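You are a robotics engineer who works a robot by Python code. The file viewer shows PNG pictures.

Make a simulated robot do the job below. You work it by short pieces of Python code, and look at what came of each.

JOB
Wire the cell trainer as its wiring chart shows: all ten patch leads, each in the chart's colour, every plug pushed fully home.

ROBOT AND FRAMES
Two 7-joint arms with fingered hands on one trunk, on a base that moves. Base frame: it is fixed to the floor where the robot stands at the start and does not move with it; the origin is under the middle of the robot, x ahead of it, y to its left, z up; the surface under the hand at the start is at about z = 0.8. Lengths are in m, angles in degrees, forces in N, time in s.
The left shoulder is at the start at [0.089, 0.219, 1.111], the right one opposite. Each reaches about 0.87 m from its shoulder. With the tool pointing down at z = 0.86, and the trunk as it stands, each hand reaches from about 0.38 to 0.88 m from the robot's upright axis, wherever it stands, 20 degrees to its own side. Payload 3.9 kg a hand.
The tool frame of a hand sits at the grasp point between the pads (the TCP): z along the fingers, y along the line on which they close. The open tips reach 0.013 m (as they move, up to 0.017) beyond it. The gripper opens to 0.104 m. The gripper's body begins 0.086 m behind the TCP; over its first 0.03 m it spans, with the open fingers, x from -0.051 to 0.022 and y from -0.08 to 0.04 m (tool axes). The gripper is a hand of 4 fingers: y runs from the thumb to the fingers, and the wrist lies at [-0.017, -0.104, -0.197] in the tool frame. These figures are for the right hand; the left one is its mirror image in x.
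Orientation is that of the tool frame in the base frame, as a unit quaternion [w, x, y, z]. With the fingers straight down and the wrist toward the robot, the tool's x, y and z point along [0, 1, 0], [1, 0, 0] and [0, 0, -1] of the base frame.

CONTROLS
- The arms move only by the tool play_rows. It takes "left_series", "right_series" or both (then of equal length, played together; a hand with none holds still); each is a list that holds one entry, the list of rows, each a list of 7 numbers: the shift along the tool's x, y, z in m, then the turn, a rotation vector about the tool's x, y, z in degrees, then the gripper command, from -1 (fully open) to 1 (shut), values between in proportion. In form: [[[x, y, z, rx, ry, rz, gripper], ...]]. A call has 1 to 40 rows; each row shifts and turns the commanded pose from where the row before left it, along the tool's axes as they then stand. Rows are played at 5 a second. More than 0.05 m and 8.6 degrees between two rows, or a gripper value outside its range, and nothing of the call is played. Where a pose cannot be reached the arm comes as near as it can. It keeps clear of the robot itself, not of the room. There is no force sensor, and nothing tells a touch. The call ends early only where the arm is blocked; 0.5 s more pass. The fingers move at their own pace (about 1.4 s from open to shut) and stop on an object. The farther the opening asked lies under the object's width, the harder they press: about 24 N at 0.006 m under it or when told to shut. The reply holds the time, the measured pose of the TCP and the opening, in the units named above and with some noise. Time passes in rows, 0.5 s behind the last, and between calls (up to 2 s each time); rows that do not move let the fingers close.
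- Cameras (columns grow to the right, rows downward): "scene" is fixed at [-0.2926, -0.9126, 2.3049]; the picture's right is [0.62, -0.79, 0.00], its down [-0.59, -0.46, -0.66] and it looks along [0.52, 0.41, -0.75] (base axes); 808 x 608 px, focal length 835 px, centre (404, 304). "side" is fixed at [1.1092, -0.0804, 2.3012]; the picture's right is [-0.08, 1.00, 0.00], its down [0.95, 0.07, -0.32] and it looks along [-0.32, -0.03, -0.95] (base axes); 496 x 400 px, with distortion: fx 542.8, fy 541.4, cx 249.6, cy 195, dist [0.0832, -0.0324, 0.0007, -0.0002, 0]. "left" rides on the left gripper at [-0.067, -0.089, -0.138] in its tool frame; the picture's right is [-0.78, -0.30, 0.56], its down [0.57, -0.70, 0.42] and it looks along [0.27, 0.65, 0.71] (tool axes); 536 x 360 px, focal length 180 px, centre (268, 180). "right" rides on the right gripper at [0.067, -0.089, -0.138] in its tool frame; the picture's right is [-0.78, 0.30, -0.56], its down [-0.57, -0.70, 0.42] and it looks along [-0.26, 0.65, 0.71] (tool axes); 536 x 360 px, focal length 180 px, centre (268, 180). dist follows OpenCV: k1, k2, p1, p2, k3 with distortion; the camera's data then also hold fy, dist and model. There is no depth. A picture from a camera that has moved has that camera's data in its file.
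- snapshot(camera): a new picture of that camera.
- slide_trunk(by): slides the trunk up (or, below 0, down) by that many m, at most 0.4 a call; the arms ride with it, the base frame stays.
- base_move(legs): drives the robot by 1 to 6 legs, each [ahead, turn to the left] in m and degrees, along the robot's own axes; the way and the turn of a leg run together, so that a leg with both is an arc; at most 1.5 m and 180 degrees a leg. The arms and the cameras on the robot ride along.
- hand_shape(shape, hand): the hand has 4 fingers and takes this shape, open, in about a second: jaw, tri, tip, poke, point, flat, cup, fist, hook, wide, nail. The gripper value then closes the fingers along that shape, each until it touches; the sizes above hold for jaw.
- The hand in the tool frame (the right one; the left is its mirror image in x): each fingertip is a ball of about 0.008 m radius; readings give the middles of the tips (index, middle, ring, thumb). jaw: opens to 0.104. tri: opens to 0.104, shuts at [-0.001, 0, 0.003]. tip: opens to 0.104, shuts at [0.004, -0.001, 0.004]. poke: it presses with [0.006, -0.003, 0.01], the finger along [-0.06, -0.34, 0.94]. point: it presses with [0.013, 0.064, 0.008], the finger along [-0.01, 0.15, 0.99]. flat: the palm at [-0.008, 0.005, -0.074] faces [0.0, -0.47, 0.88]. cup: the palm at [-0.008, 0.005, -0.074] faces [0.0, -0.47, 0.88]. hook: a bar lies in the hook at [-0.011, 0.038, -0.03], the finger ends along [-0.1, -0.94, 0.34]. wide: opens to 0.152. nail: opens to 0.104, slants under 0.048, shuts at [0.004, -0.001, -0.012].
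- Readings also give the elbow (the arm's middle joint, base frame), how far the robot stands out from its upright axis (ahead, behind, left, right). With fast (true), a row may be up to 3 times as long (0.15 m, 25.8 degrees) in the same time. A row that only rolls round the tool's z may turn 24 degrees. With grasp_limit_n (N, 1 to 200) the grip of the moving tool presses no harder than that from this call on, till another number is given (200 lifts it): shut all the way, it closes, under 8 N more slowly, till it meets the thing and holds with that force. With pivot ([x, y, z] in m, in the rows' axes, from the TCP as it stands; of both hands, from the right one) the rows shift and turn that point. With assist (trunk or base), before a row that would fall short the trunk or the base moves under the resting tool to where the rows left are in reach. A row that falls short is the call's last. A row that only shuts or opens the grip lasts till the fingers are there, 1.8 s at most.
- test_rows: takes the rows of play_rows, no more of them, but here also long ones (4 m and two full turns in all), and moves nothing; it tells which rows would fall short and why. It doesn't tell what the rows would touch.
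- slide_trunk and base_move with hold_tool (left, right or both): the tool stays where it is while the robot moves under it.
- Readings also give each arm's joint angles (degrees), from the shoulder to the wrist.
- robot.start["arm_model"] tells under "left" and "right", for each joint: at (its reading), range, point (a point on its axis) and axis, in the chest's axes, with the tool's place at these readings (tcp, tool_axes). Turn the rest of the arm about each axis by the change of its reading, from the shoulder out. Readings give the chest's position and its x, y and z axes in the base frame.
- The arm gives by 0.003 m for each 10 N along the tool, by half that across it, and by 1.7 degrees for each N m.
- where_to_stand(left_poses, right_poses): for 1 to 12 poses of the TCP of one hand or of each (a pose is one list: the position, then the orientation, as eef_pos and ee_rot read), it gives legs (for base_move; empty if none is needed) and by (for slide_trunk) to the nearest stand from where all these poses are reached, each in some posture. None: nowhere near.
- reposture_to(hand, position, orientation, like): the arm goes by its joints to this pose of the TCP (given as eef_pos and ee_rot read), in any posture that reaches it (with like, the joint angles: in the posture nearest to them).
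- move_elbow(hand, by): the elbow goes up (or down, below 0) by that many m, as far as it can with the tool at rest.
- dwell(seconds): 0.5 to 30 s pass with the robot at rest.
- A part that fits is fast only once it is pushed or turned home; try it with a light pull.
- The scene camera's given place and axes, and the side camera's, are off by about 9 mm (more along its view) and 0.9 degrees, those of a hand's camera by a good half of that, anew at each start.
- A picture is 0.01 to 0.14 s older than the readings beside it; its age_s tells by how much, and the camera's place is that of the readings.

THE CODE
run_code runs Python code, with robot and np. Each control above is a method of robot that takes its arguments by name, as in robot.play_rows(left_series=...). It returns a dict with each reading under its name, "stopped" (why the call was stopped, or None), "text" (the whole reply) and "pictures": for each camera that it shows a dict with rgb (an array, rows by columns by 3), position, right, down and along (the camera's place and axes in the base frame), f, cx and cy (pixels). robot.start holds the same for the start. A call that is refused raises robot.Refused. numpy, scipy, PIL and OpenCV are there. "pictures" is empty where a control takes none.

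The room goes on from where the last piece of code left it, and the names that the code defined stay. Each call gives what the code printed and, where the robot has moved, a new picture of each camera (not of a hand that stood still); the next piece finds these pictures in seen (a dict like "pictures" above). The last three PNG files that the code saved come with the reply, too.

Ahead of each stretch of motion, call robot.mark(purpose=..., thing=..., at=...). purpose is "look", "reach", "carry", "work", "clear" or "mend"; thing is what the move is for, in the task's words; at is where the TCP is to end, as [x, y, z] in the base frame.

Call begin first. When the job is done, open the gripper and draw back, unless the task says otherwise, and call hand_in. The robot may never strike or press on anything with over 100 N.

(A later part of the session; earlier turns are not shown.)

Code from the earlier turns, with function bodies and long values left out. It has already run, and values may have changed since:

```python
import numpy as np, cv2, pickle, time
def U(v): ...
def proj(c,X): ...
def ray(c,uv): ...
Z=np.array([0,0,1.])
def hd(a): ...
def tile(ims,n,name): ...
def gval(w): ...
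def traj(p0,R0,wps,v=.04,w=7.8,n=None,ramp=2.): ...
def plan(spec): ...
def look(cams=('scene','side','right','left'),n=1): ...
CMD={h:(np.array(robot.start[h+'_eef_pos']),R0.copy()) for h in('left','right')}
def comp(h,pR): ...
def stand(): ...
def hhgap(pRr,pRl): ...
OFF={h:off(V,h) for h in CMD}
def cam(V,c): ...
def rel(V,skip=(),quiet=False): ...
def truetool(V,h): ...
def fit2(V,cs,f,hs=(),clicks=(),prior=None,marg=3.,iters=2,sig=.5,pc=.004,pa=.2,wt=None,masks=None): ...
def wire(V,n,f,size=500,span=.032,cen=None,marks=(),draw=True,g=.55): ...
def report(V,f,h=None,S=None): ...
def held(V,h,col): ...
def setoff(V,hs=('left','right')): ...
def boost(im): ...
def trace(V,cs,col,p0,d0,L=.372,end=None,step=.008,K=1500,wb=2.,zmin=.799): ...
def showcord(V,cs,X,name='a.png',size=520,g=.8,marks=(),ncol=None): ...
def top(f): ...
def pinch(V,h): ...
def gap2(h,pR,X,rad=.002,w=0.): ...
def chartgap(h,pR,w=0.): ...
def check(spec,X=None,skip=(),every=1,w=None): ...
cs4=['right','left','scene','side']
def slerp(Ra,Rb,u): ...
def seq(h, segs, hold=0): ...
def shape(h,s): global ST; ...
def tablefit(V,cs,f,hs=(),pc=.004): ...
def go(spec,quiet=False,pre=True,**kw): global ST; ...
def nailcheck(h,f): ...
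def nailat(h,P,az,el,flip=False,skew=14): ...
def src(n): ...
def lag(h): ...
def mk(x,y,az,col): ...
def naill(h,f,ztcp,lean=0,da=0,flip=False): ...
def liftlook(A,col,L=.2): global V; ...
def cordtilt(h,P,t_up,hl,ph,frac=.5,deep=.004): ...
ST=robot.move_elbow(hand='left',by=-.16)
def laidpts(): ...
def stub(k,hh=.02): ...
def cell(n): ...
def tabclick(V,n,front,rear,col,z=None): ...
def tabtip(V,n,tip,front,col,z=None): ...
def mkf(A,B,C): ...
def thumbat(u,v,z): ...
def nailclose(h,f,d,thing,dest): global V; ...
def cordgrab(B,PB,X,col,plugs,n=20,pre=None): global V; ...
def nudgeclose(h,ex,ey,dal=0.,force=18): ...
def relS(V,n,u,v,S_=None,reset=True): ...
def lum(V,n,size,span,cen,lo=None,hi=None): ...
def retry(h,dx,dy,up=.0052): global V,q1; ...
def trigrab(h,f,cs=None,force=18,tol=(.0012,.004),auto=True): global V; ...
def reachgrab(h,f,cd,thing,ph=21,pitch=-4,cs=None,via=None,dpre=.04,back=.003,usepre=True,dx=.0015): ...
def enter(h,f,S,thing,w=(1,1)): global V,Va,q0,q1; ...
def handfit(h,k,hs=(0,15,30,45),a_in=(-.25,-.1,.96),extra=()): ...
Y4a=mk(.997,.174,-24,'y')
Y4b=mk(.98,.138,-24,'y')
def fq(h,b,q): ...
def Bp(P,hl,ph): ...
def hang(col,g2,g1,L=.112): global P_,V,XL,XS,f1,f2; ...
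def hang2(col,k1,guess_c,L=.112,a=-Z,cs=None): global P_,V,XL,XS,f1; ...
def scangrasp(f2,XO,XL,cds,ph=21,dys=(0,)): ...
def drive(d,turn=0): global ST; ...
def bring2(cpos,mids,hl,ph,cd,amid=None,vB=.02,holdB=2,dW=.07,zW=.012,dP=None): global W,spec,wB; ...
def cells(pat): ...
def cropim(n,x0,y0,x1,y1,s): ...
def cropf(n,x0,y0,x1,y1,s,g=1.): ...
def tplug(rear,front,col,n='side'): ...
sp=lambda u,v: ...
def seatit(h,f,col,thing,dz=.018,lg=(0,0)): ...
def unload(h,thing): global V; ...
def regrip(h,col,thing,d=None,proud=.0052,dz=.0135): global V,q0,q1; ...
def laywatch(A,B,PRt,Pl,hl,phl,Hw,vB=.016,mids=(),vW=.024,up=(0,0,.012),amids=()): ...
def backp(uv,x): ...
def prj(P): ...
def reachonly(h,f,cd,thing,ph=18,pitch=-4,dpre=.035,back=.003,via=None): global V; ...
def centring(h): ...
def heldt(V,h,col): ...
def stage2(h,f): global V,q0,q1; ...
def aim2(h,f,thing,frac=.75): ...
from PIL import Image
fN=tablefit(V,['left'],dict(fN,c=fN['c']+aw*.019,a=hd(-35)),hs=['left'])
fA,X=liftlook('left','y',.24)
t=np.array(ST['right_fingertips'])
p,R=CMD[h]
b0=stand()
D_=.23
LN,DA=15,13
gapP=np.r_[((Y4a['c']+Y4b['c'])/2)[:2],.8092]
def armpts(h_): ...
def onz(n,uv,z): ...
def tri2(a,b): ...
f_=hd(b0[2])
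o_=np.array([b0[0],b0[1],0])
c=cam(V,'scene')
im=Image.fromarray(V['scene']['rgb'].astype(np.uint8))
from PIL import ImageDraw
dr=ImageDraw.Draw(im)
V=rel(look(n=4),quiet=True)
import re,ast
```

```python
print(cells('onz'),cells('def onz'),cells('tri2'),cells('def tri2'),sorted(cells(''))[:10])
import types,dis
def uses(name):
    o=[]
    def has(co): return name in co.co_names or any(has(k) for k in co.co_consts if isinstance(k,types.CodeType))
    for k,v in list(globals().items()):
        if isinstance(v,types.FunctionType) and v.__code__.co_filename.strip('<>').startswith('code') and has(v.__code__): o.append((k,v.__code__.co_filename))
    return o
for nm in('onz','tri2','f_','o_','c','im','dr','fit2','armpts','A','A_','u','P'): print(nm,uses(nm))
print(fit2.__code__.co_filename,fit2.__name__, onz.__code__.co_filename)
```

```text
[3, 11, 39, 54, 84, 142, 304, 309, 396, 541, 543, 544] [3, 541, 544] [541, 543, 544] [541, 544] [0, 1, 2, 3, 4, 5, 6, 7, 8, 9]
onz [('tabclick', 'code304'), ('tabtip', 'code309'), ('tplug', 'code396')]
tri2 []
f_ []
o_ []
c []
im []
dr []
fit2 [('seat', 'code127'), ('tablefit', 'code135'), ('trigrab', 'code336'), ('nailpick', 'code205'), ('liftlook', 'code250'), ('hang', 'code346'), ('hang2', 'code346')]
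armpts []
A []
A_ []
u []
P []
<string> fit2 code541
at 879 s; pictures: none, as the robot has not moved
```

```python
s=cell(3); tr=ast.parse(s)
for nd in tr.body:
    if isinstance(nd,ast.FunctionDef) and nd.name=='onz': code_=ast.get_source_segment(s,nd); print(code_); exec(code_,globals())
def uses(name):
    def has(co): return name in co.co_names or any(has(k) for k in co.co_consts if isinstance(k,types.CodeType))
    return [k for k,v in list(globals().items()) if isinstance(v,types.FunctionType) and (v.__code__.co_filename.strip('<>').startswith('code') or v.__code__.co_filename=='<string>') and has(v.__code__)]
for nm in('onz','tri2','f_','o_','c','im','dr','dis','re','tr','s','out','old','e','g','d','t','R0','R1','TT','TI','Cc','rc','aa','ra','uses'): print(nm,uses(nm),end='; ')
print()
fA=tablefit(V,['left'],Y4a,hs=['left']); fN=tablefit(V,['left'],Y4b,hs=['left']); print(fA['c'],fA['az'],fA['rms'],fN['c'],fN['az'],fN['rms'])
p,R=truetool(V,'left'); t=np.array(ST['left_fingertips']); print('tips world',(p+t@R.T).round(4),(t*1e3).round(1).tolist(),OFF['left'][0])
tile([boost(wire(V,n,ff,500,.05,cen=gapP+[0,0,.01],g=.9,draw=True)) for n,ff in(('left',fA),('left',fN),('side',fA))],3,'a.png')
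```

```text
onz ['fit2', 'tabclick', 'tabtip', 'tplug']; tri2 []; f_ []; o_ []; c []; im []; dr []; dis []; re []; tr []; s []; out []; old []; e []; g []; d []; t []; R0 []; R1 []; TT []; TI []; Cc []; rc []; aa []; ra []; uses []; 
Traceback (most recent call last):
  File "code545", line 9, in <module>
    fA=tablefit(V,['left'],Y4a,hs=['left']); fN=tablefit(V,['left'],Y4b,hs=['left']); print(fA['c'],fA['az'],fA['rms'],fN['c'],fN['az'],fN['rms'])
  File "code135", line 13, in tablefit
    return fit2(V,cs,f,hs=hs,prior=lambda c,a:np.r_[(c[2]-ZT-.0062)/.0008,a[2]/.01],pc=pc,pa=.3,iters=3)
  File "code541", line 2, in onz
    c=cam(V,n); d=ray(c,np.array(uv,float)); return c['t']+d*(z-c['t'][2])/d[2]
TypeError: unhashable type: 'dict'
at 879 s; pictures: none, as the robot has not moved
```

```python
def onz(c,uv,z):
    d=ray(c,uv); return c['t']+d*((z-c['t'][2])/d[...,2])[...,None]
fA=tablefit(V,['left'],Y4a,hs=['left']); fN=tablefit(V,['left'],Y4b,hs=['left']); print(fA['c'],fA['az'],fA['rms'],fN['c'],fN['az'],fN['rms'])
p,R=truetool(V,'left'); t=np.array(ST['left_fingertips']); print('tips world',(p+t@R.T).round(4),(t*1e3).round(1).tolist(),OFF['left'][0])
tile([boost(wire(V,n,ff,500,.05,cen=gapP+[0,0,.01],g=.9,draw=True)) for n,ff in(('left',fA),('left',fN),('side',fN))],3,'a.png')
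print([onz(cam(V,'left'),np.array(uv,float),.798).round(3) for uv in((271,50),(270,200),(269,340),(311,128))])
```

```text
[0.9942 0.1743 0.8061] -23.582605174978028 0.11830415734276546 [0.9778 0.1387 0.807 ] -23.993419382812604 0.1386118129043599
tips world [[0.995  0.1524 0.8565]
 [0.9873 0.2147 0.9037]
 [0.9993 0.2238 0.921 ]
 [0.9721 0.2676 0.857 ]] [[-12.0, 57.1, 3.8], [11.4, -2.6, -41.6], [29.7, -7.1, -54.6], [-0.4, -59.7, 1.0]] [-0.0024 -0.0009  0.0012]
[array([ 0.986, -0.223,  0.798]), array([1.043, 0.151, 0.798]), array([1.067, 0.311, 0.798]), array([0.947, 0.082, 0.798])]
at 879 s; pictures: a.png
```

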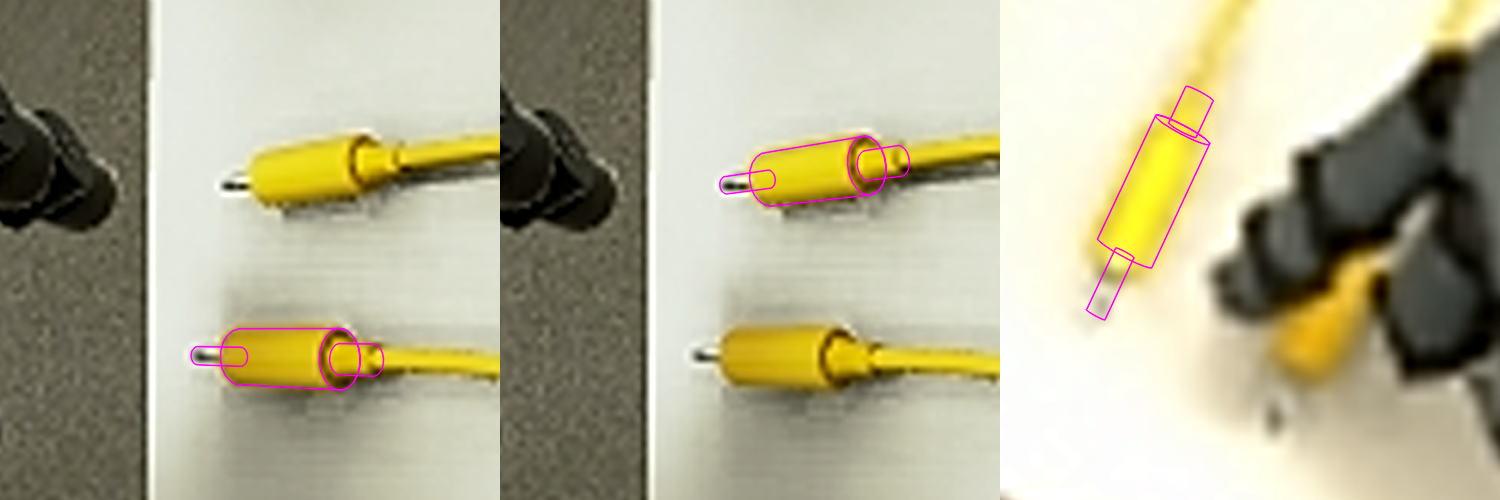

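```python
p,Rc=CMD['left']; pd=p+[-.004,.0018,.8105-.8565]; aw=hd(76)
fE=mk(1.003,.2005,-11,'y'); PN=naill('left',fE,.797,LN,DA,True); Pa=comp('left',(PN[0]+[0,0,.025],PN[1]))
T=traj(p,Rc,[(pd+[0,0,.012],Rc),(pd,Rc,.007)],.014,ramp=1); T+=traj(*T[-1],[(pd+aw*.034,Rc)],.007,ramp=1); n=len(T)
T+=traj(*T[-1],[(T[-1][0]-aw*.010+[0,0,.011],Rc),Pa],n=6,ramp=1)
print(len(T),n,T[n-1][0],Pa[0],min(chartgap('left',q,.104) for q in T))
go({'left':dict(T=T,gs=[-1.]*(n+2)+[gval(.022)])})
V=rel(look(n=4),quiet=True); setoff(V)
fA=tablefit(V,['left'],fE,hs=['left'],pc=.008); fN=tablefit(V,['left'],fN,hs=['left']); print(fA['c'],fA['az'],fA['rms'],fN['c'],fN['az'],fN['rms'])
p,R=truetool(V,'left'); t=np.array(ST['left_fingertips']); print('tips world',(p+t@R.T).round(4)[[0,3]],(t*1e3).round(1).tolist(),OFF['left'][0])
tile([boost(wire(V,n_,ff,500,.05,cen=fE['c']+[0,0,.01],g=.9,draw=True)) for n_,ff in(('left',fA),('left',fN),('side',fA))],3,'a.png')
```

```text
16 10 [0.9956 0.2461 0.8136] [1.0127 0.2012 0.8224] 54.6
16 rows, clock 882.3
  left [1.0111 0.2011 0.824 ] err [-1.6 -0.1  1.6] w 0.0316 q [40, 42, -28, 54, 88, -57, -78]
left no sockets
right no sockets
[0.9977 0.1966 0.8087] -13.940576170966022 0.1279006598137956 [0.977  0.1398 0.8077] -23.64521152642647 0.1226397089409701
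tips world [[1.0033 0.1808 0.8329]
 [1.0016 0.2232 0.8334]] [[-9.8, 18.4, -11.4], [10.8, -3.3, -45.9], [29.7, -7.1, -54.6], [0.4, -22.8, -11.8]] [-0.0023  0.      0.0008]
at 883 s; pictures: scene, left, side, a.png
```

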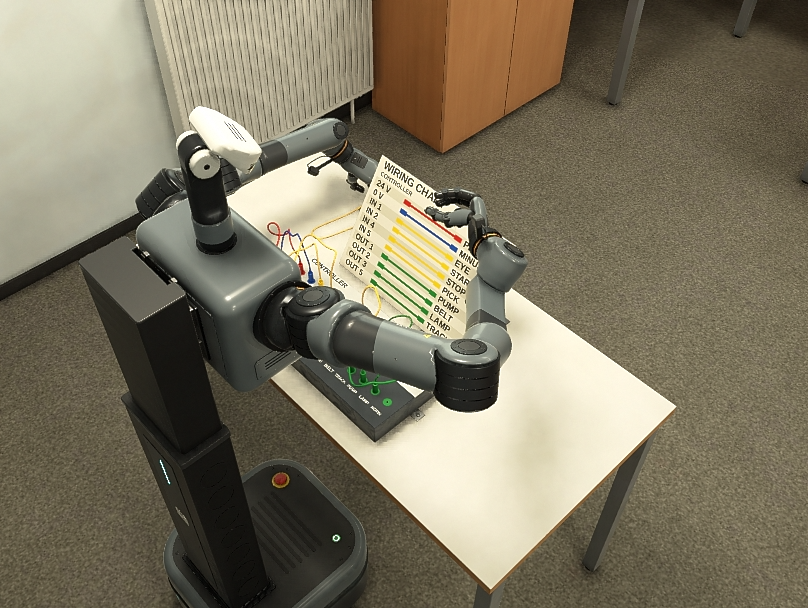

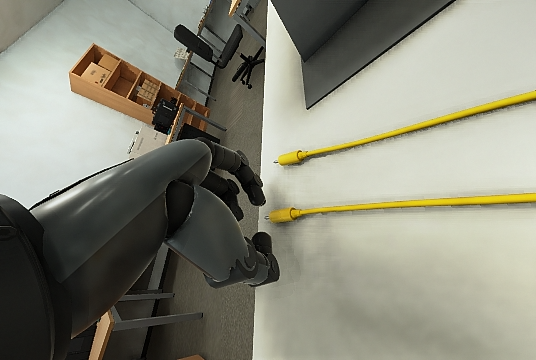

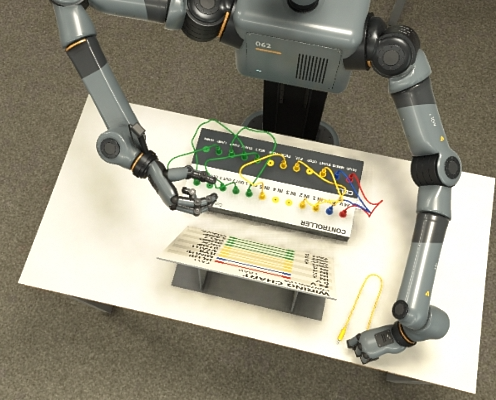

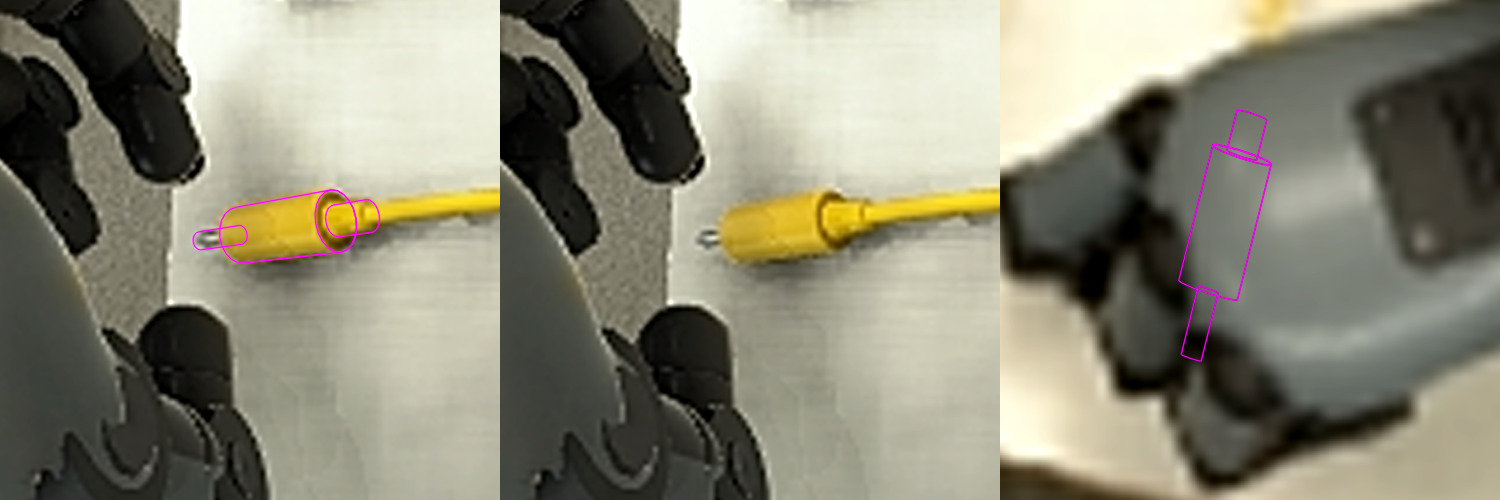

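```python
fA=mk(1.000,.1955,-14,'y'); PN=naill('left',fA,.7962,LN,12,True); Pc_=comp('left',PN); print(Pc_[0]-CMD['left'][0])
go({'left':dict(wps=[(Pc_[0]+[0,0,.017],Pc_[1]),Pc_],v=.007,ramp=1)},quiet=True)
fA,d=nailcheck('left',fA); print('lag',lag('left').round(1),fA['az'],fA['c'])
V=rel(look(n=2),quiet=True); p,R=truetool(V,'left'); t=np.array(ST['left_fingertips']); print('tips world',(p+t@R.T).round(4)[[0,3]],(t[[0,3]]*1e3).round(1))
tile([boost(wire(V,n_,fA,500,.04,cen=fA['c']+[0,0,.005],g=.9,draw=dd)) for n_,dd in(('left',False),('left',True))],2,'a.png')
```

```text
[-0.0032 -0.0064 -0.0255]
left no sockets
plug - tips: along, across, z [-3.6  2.9 -0.4] tcp z 0.798
lag [-1.5 -1.2  0.3] -13.617517801938392 [0.9997 0.1959 0.8083]
left no sockets
right no sockets
tips world [[1.002  0.173  0.8083]
 [1.003  0.2115 0.8091]] [[ -9.   18.1 -11.7]
 [  0.1 -19.3 -12.7]]
at 884 s; pictures: scene, left, side, a.png
```

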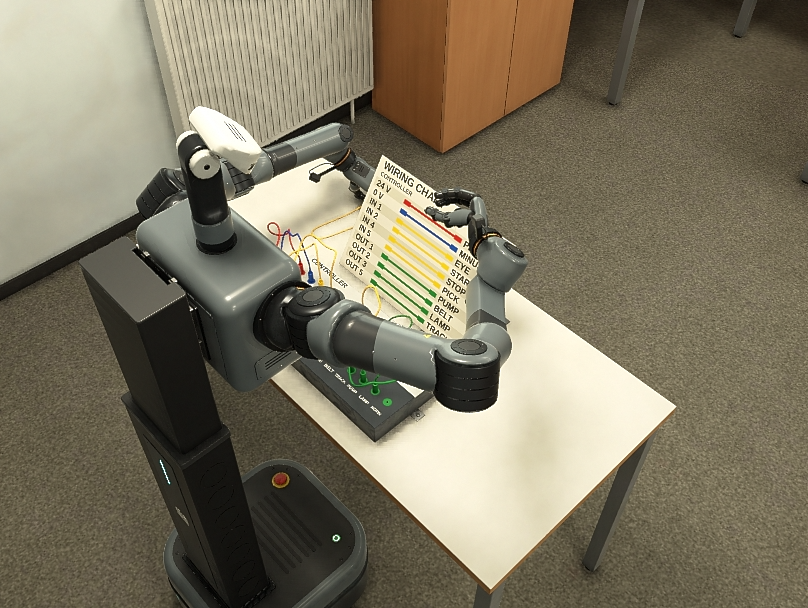

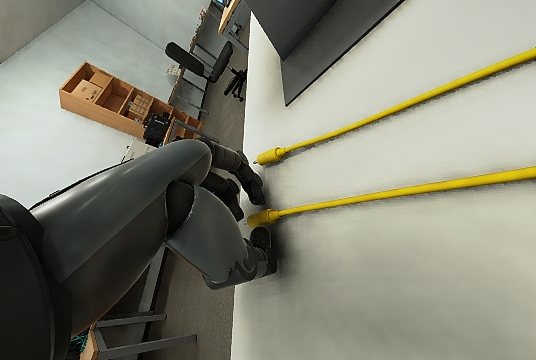

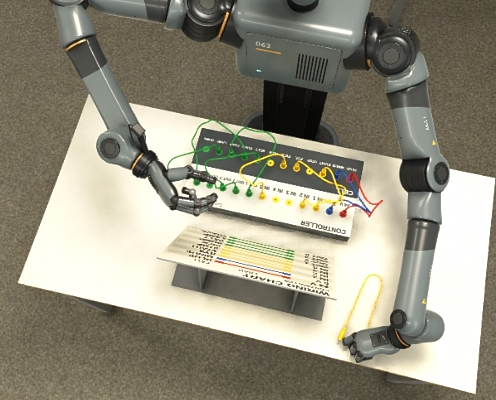

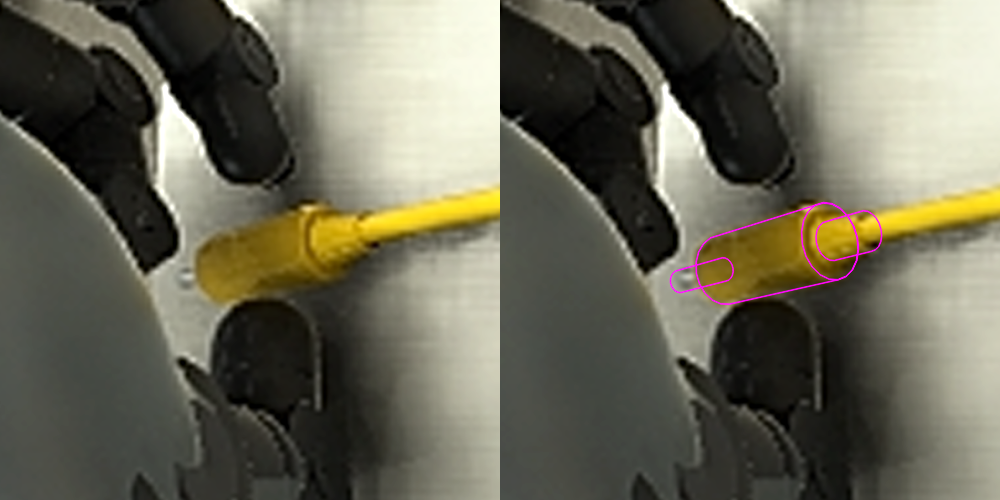

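```python
ok=nailclose('left',fA,d,'yellow patch lead (IN 4 to STOP)',[.86,.265,1.25]); print(ok)
wr=[nailat('left',[.99,.20,.905],3,22,True),nailat('left',[.965,.205,1.05],10,32,True),nailat('left',[.935,.22,1.185],16,41,True),nailat('left',[.855,.268,1.25],20,45,True)+(.014,)]
TL=seq('left',[dict(wps=wr,v=.026,w=6.5,ramp=3)]); spec={'left':dict(T=TL)}
check(spec,every=2)
```

```text
closed 0.0124 [[-7.7, 11.1, -12.0], [-0.3, -14.9, -13.3]]
left no sockets
right no sockets
span mm 24.6
True
 0 hh  505 | l [1.009 0.195 0.825] floor 14.4 chart 70 plugs 250.8 laid (205.6, (46, 127))
 2 hh  488 | l [1.004 0.198 0.86 ] floor 48.9 chart 71 plugs 244.8 laid (194.2, (46, 128))
 4 hh  463 | l [0.995 0.201 0.912] floor 100.6 chart 72 plugs 243.2 laid (185.1, (46, 116))
 6 hh  437 | l [0.987 0.203 0.964] floor 152.5 chart 71 plugs 252.9 laid (182.2, (46, 117))
 8 hh  414 | l [0.979 0.205 1.016] floor 204.4 chart 71 plugs 269.6 laid (189.8, (46, 117))
10 hh  397 | l [0.969 0.208 1.069] floor 257.4 chart 82 plugs 293.5 laid (207.9, (46, 117))
12 hh  388 | l [0.959 0.213 1.128] floor 316.1 chart 116 plugs 328.1 laid (239.1, (46, 117))
14 hh  386 | l [0.947 0.22  1.175] floor 362.9 chart 154 plugs 355.6 laid (264.8, (46, 117))
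16 hh  389 | l [0.932 0.229 1.201] floor 388.9 chart 178 plugs 372.4 laid (279.6, (46, 117))
18 hh  395 | l [0.914 0.24  1.223] floor 405.1 chart 202 plugs 388.6 laid (293.8, (46, 117))
20 hh  403 | l [0.893 0.252 1.239] floor 414.3 chart 224 plugs 400.9 laid (304.2, (46, 117))
22 hh  411 | l [0.872 0.266 1.247] floor 417.3 chart 242 plugs 407.0 laid (308.4, (46, 117))
24 hh  415 | l [0.864 0.271 1.248] floor 416.8 chart 248 plugs 407.6 laid (308.3, (46, 117))
25 rows: every row is in reach
at 886 s; pictures: scene, left, side, a.png
```

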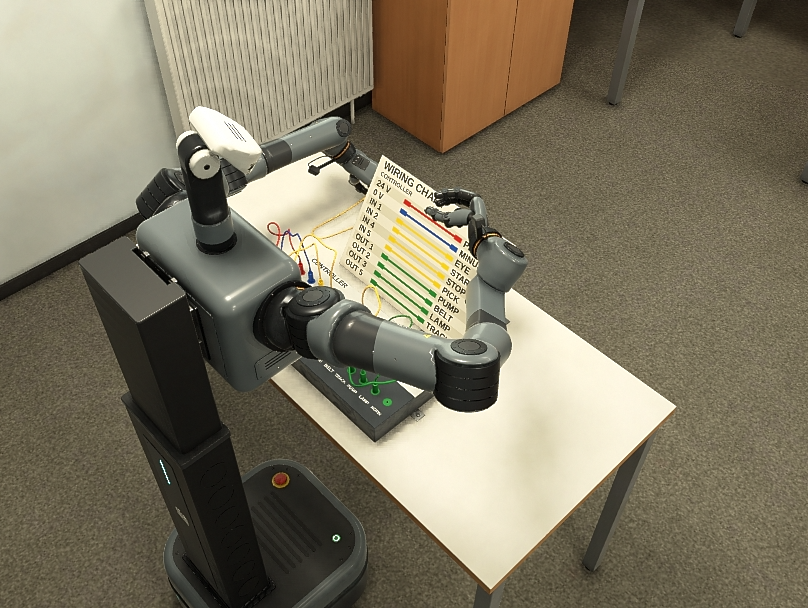

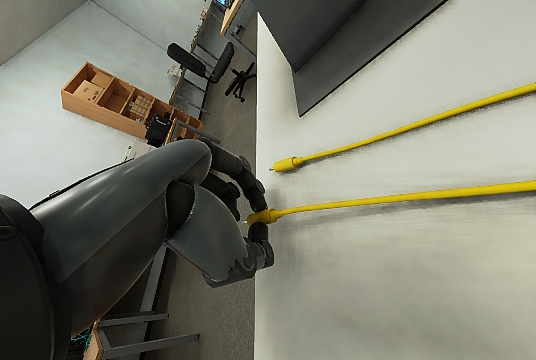

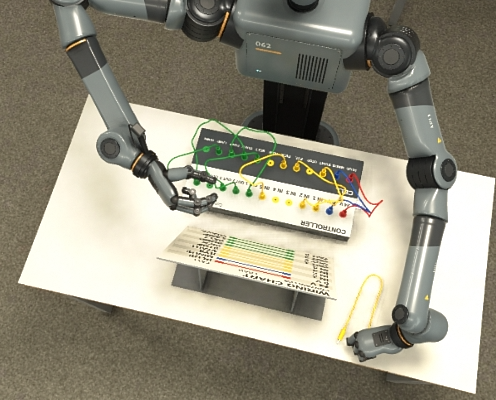

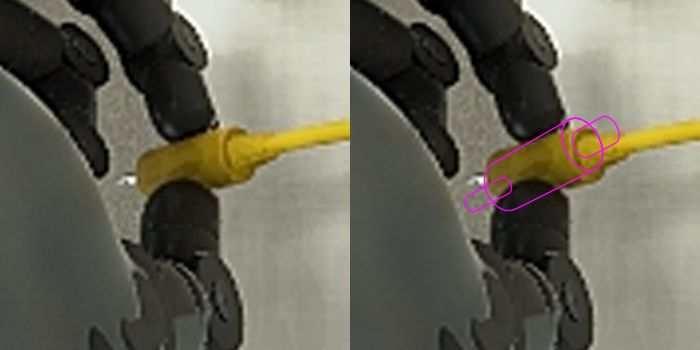

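```python
go(spec); V=look(n=1); V=look(n=1); V=rel(look(n=2),quiet=True)
```

```text
25 rows, clock 891.2
  left [0.8598 0.2691 1.2483] err [-3.8 -1.6  0.6] w 0.0056 q [-1, 74, 31, 130, 73, -65, -28]
left no sockets
right no sockets
at 892 s; pictures: scene, left, side
```

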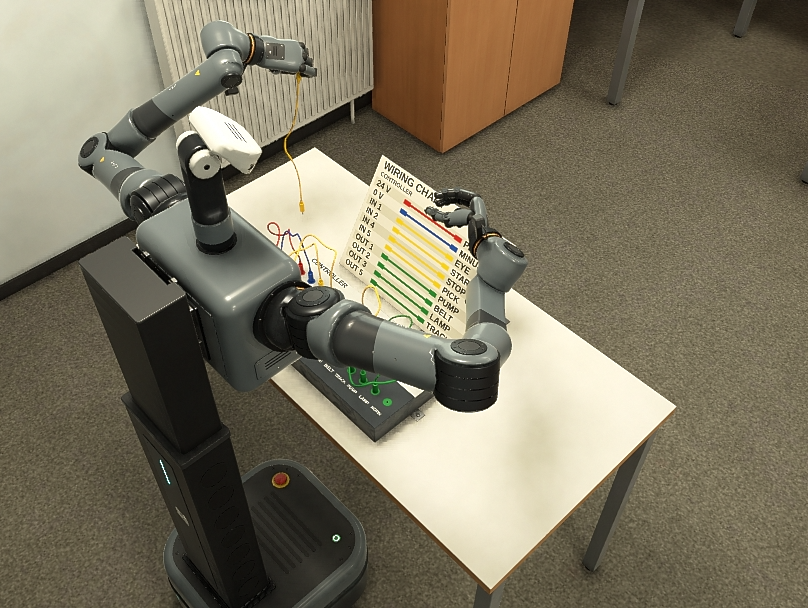

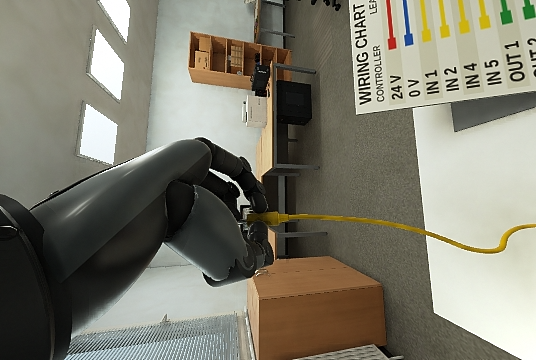

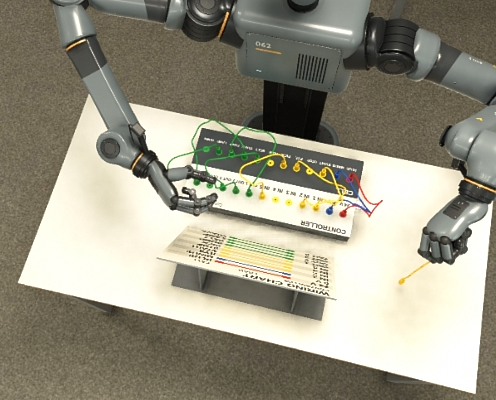

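```python
robot.mark(purpose='carry',thing='yellow patch lead (IN 4 to STOP)',at=[.627,.305,1.248])
drive(-.232); V=look(n=1); V=look(n=1); V=look(n=2); V=rel(look(n=2),quiet=True); setoff(V)
g=held(V,'left','y'); fA=fit2(V,cs4,dict(g,a=U(g['a']+Z*.6)),hs=['left'],pc=.005,pa=.5,iters=5); report(V,fA,'left')
X=trace(V,cs4,'y',top(fA),-fA['a'],L=.26,plugs=[fA]); print(X[::3].round(3).tolist()); showcord(V,cs4,X,size=400,ncol=4,marks=[fA['c'],fA['tip']])
```

```text
base None [0.0409, -0.0025, -8.7] [0.0447, 0.0018, 1.2352] 894.9
c [0.628  0.3041 1.2469] lean(deg x,y) [24.5  2.3] sd [0.66 0.38 0.3 ] rms 0.20
   in hand c [-2.6  0.2 -2.6] a [ 0.879  0.332 -0.342] tips along [ 1.  29.4  1.2] dist [13.  42.4 17.8]
[[0.619, 0.303, 1.227], [0.613, 0.303, 1.204], [0.609, 0.304, 1.18], [0.606, 0.306, 1.157], [0.602, 0.309, 1.133], [0.597, 0.314, 1.11], [0.59, 0.322, 1.089], [0.582, 0.329, 1.068], [0.579, 0.329, 1.044], [0.582, 0.322, 1.022], [0.585, 0.313, 1.0]]
at 897 s; pictures: scene, right, left, side, a.png
```

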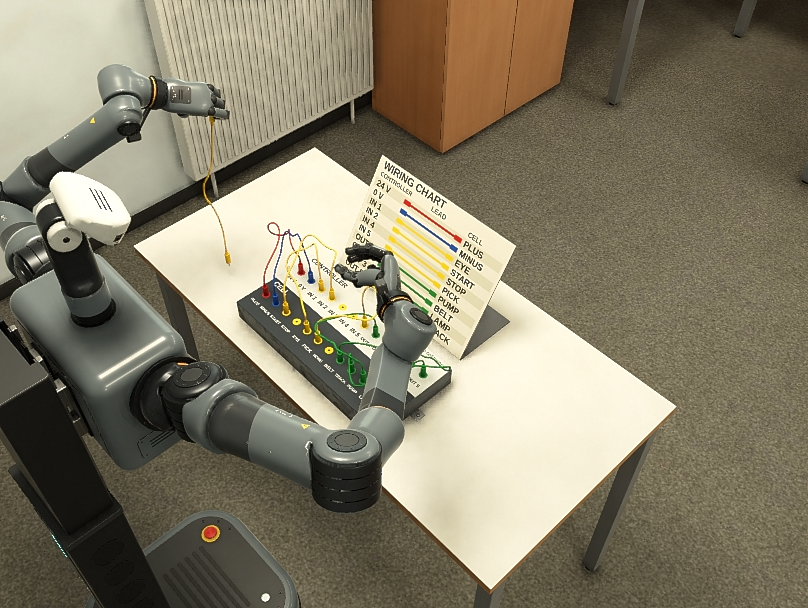

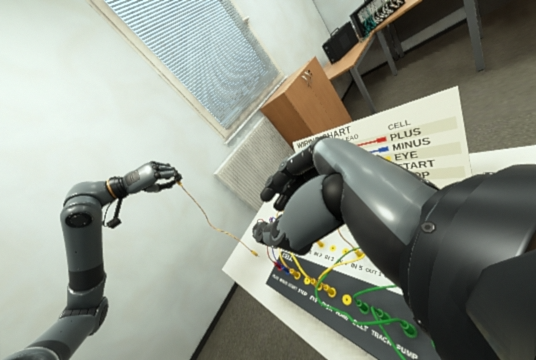

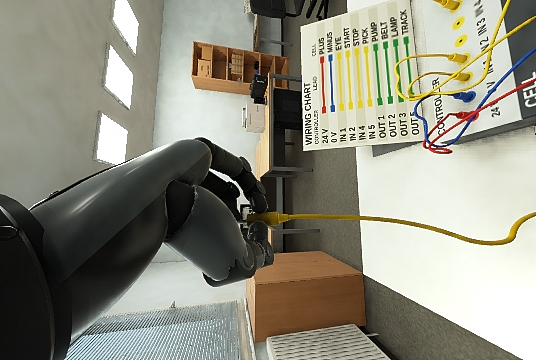

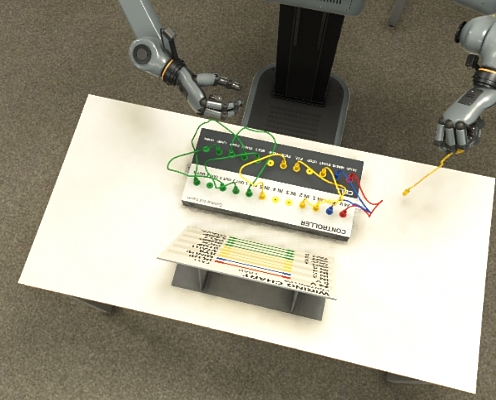

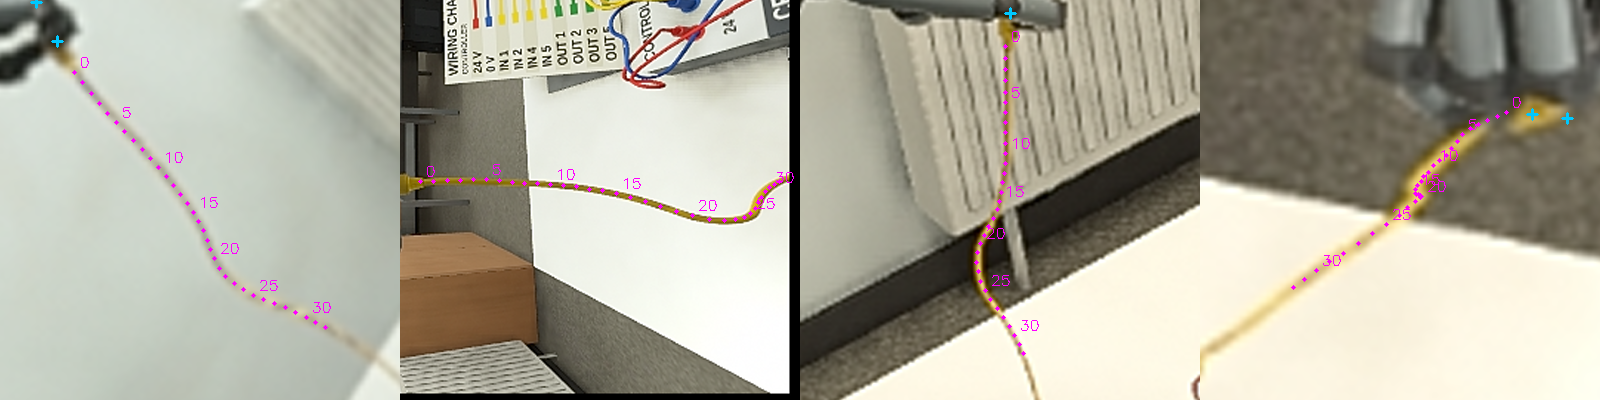

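```python
i=14; t_=U(X[i-2]-X[i+2]); PB=cordtilt('right',X[i],t_,12,86,.55); print(X[i],(PB[1].T@t_).round(2),hhgap(PB,CMD['left']),fq('right',stand(),PB))
Wl=(PB[0]-PB[1][:,2]*.05,PB[1]); pr,Rr=CMD['right']
spec={'right':dict(wps=[(np.array([.555,.05,1.17]),slerp(Rr,Wl[1],.6)),comp('right',Wl)],v=.035,ramp=3)}
check(spec,X=X,every=2)
pp=plan({'right':dict(wps=spec['right']['wps']+[comp('right',PB)],v=.035)})['right']; print(robot.test_rows(right_series=[pp[2]])['text'][:300])
```

```text
[0.5988 0.3117 1.1179] [ 0.94  0.08 -0.32] (0.097, (3, 0))  21
 0 hh  407 | r [ 0.505 -0.163  1.202] floor 311.0 chart 338 plugs 274.8 cord (456.4, (9, 4)) laid (189.9, (34, 258))
 2 hh  360 | r [ 0.516 -0.114  1.196] floor 303.8 chart 331 plugs 268.6 cord (406.4, (9, 4)) laid (178.3, (31, 402))
 4 hh  292 | r [ 0.533 -0.041  1.185] floor 290.0 chart 319 plugs 255.5 cord (331.8, (9, 4)) laid (163.8, (34, 403))
 6 hh  228 | r [0.551 0.031 1.173] floor 274.8 chart 306 plugs 239.0 cord (257.8, (9, 5)) laid (159.1, (45, 293))
 8 hh  169 | r [0.568 0.103 1.16 ] floor 259.0 chart 293 plugs 222.5 cord (185.2, (9, 5)) laid (133.5, (31, 342))
10 hh  126 | r [0.586 0.175 1.145] floor 241.4 chart 279 plugs 204.3 cord (114.1, (9, 9)) laid (114.0, (34, 350))
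12 hh  103 | r [0.602 0.241 1.129] floor 223.7 chart 267 plugs 188.8 cord (52.5, (9, 11)) laid (109.3, (34, 350))
14 hh  101 | r [0.608 0.264 1.123] floor 216.9 chart 266 plugs 179.9 cord (34.5, (9, 11)) laid (104.2, (45, 340))
15 rows: every row is in reach
every row is in reach
right fingertips at the last pose, as now bent (base frame): [[0.616, 0.321, 1.125], [0.614, 0.319, 1.106], [0.597, 0.256, 1.094], [0.577, 0.313, 1.121]]
at 899 s; pictures: scene, side
```

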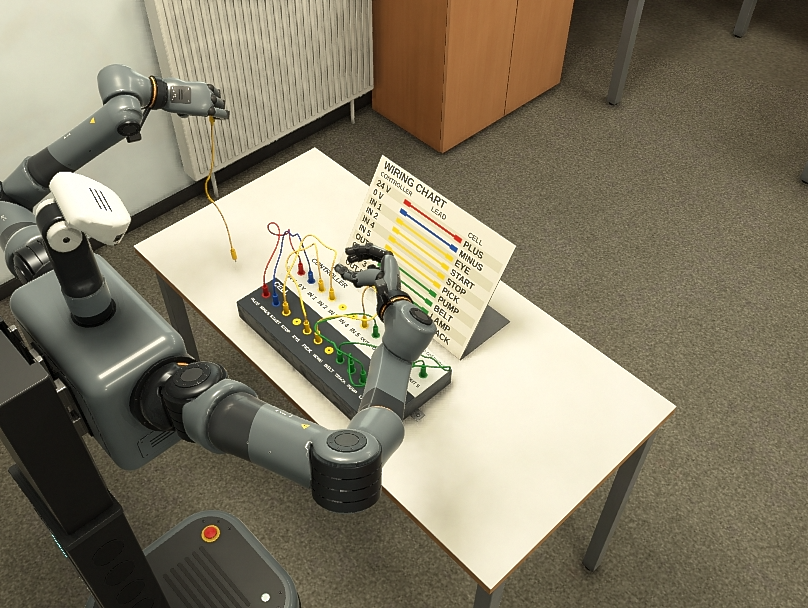

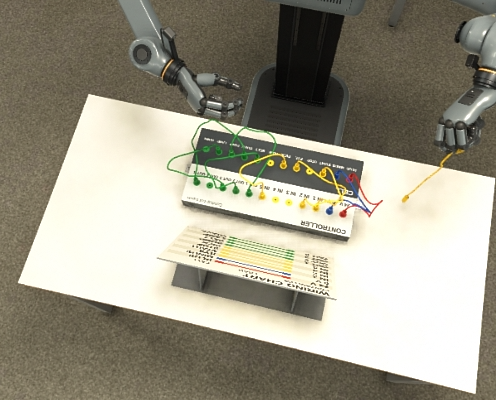

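```python
robot.mark(purpose='reach',thing='yellow lead: its cord',at=[float(x) for x in PB[0]])
go(spec); V=look(n=1); V=look(n=2); X0=X.copy()
fA,X=liftlook('left','y',.24); X1=X.copy(); V=look(n=2); fA,X=liftlook('left','y',.24); print((X[14]-X0[14]).round(4),(X[14]-X1[14]).round(4))
```

```text
15 rows, clock 902.3
  right [0.6057 0.2653 1.1215] err [-2.1  0.9 -1.5] w 0.0247 q [53, 5, -60, 84, 34, -17, 108]
right no sockets
right no sockets
c [0.6232 0.3048 1.2475] lean(deg x,y) [17.6  4.2] sd [0.42 0.37 0.2 ] rms 0.22
   in hand c [-4.7 -2.4 -6.2] a [ 0.858  0.254 -0.446] tips along [ 2.1 35.2  4.2] dist [12.4 33.8 13.7]
[[0.617, 0.303, 1.227], [0.613, 0.302, 1.203], [0.61, 0.304, 1.18], [0.607, 0.306, 1.156], [0.605, 0.308, 1.132], [0.602, 0.313, 1.109], [0.597, 0.32, 1.087], [0.589, 0.328, 1.066], [0.587, 0.328, 1.042], [0.594, 0.321, 1.02], [0.598, 0.311, 0.998]]
right no sockets
right no sockets
c [0.6231 0.3048 1.2475] lean(deg x,y) [17.4  4.1] sd [0.4  0.36 0.17] rms 0.23
   in hand c [-4.7 -2.4 -6.2] a [ 0.856  0.253 -0.45 ] tips along [ 2.2 35.4  4.3] dist [12.4 33.6 13.6]
[[0.617, 0.303, 1.227], [0.613, 0.302, 1.203], [0.611, 0.303, 1.179], [0.607, 0.306, 1.156], [0.605, 0.309, 1.132], [0.601, 0.313, 1.109], [0.596, 0.32, 1.087], [0.589, 0.328, 1.065], [0.587, 0.327, 1.042], [0.594, 0.321, 1.02], [0.598, 0.311, 0.998]]
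[ 0.0034 -0.0001 -0.0011] [0.0003 0.0002 0.    ]
at 902 s; pictures: scene, right, side, a.png
```

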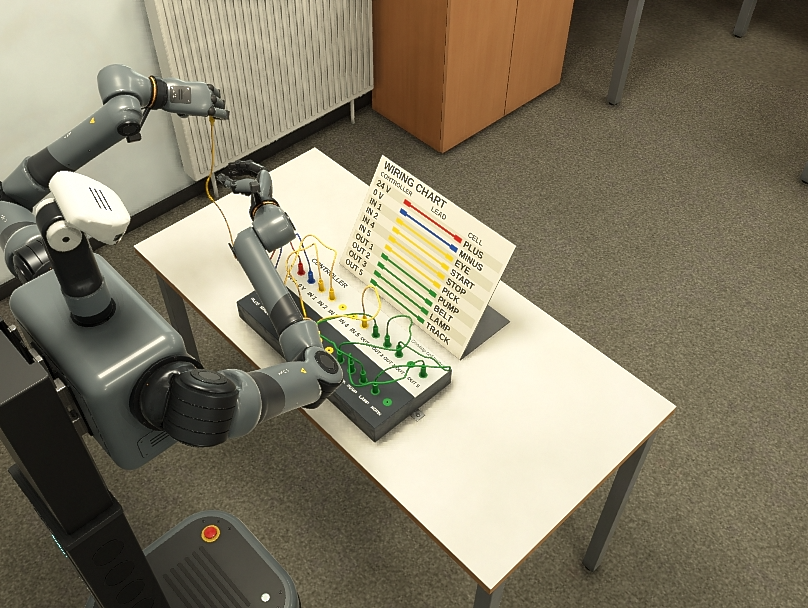

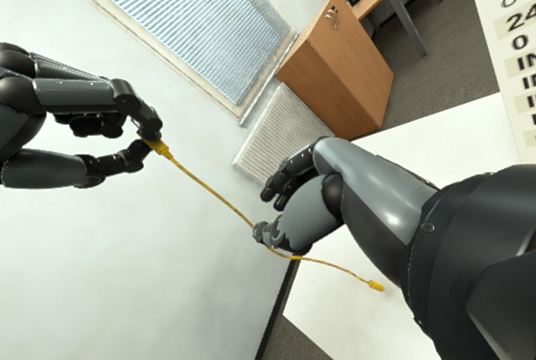

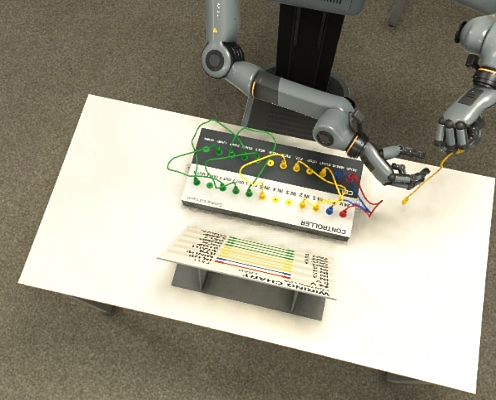

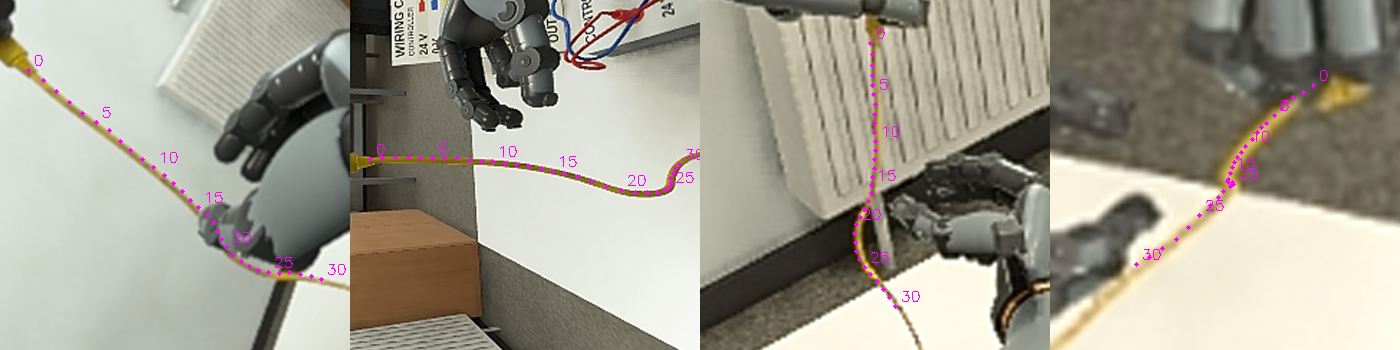

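```python
i=14; t_=U(X[i-2]-X[i+2]); PB=cordtilt('right',X[i],t_,12,93,.55,deep=.005); print(X[i],(PB[1].T@t_).round(2),hhgap(PB,CMD['left']),fq('right',stand(),PB),gap2('right',PB,laidpts(),.003,.03),ST['right_elbow'])
pre=(PB[0]-PB[1][:,2]*.025,PB[1])
cordgrab('right',PB,X,'y',[fA],n=19,pre=pre); print(ST['right_joint angles'])
V=rel(look(n=3),quiet=True); p,R=truetool(V,'right')
Y2=trace(V,cs4,'y',top(fA),-fA['a'],L=.104,plugs=[fA],K=900); print(((Y2-p)@R*1e3).round(1)[-4:].tolist())
Pc=pinch(V,'right'); tile([boost(wire(V,n,None,450,.03,cen=Pc,g=.55,draw=False)) for n in('right','left','scene')],3,'b.png')
```

```text
[0.6022 0.3117 1.1168] [ 0.98  0.04 -0.17] (0.101, (2, 0))  14 (74.7, (45, 340)) [0.3301, -0.2279, 1.0694]
left no sockets
right no sockets
cord in tool [-1.4 -2.6 -1.4]
closed [[7.3, 4.1, 4.1], [-11.4, 3.0, 5.3], [-0.2, -11.9, 4.2]]
[51.2, -6.4, -58.5, 70.8, 24.9, -6.7, 110.4]
left no sockets
right no sockets
[[28.9, -3.6, -1.4], [21.0, -4.7, -1.1], [13.0, -4.2, -0.5], [5.4, -2.3, 1.0]]
at 906 s; pictures: scene, right, side, a.png, b.png
```

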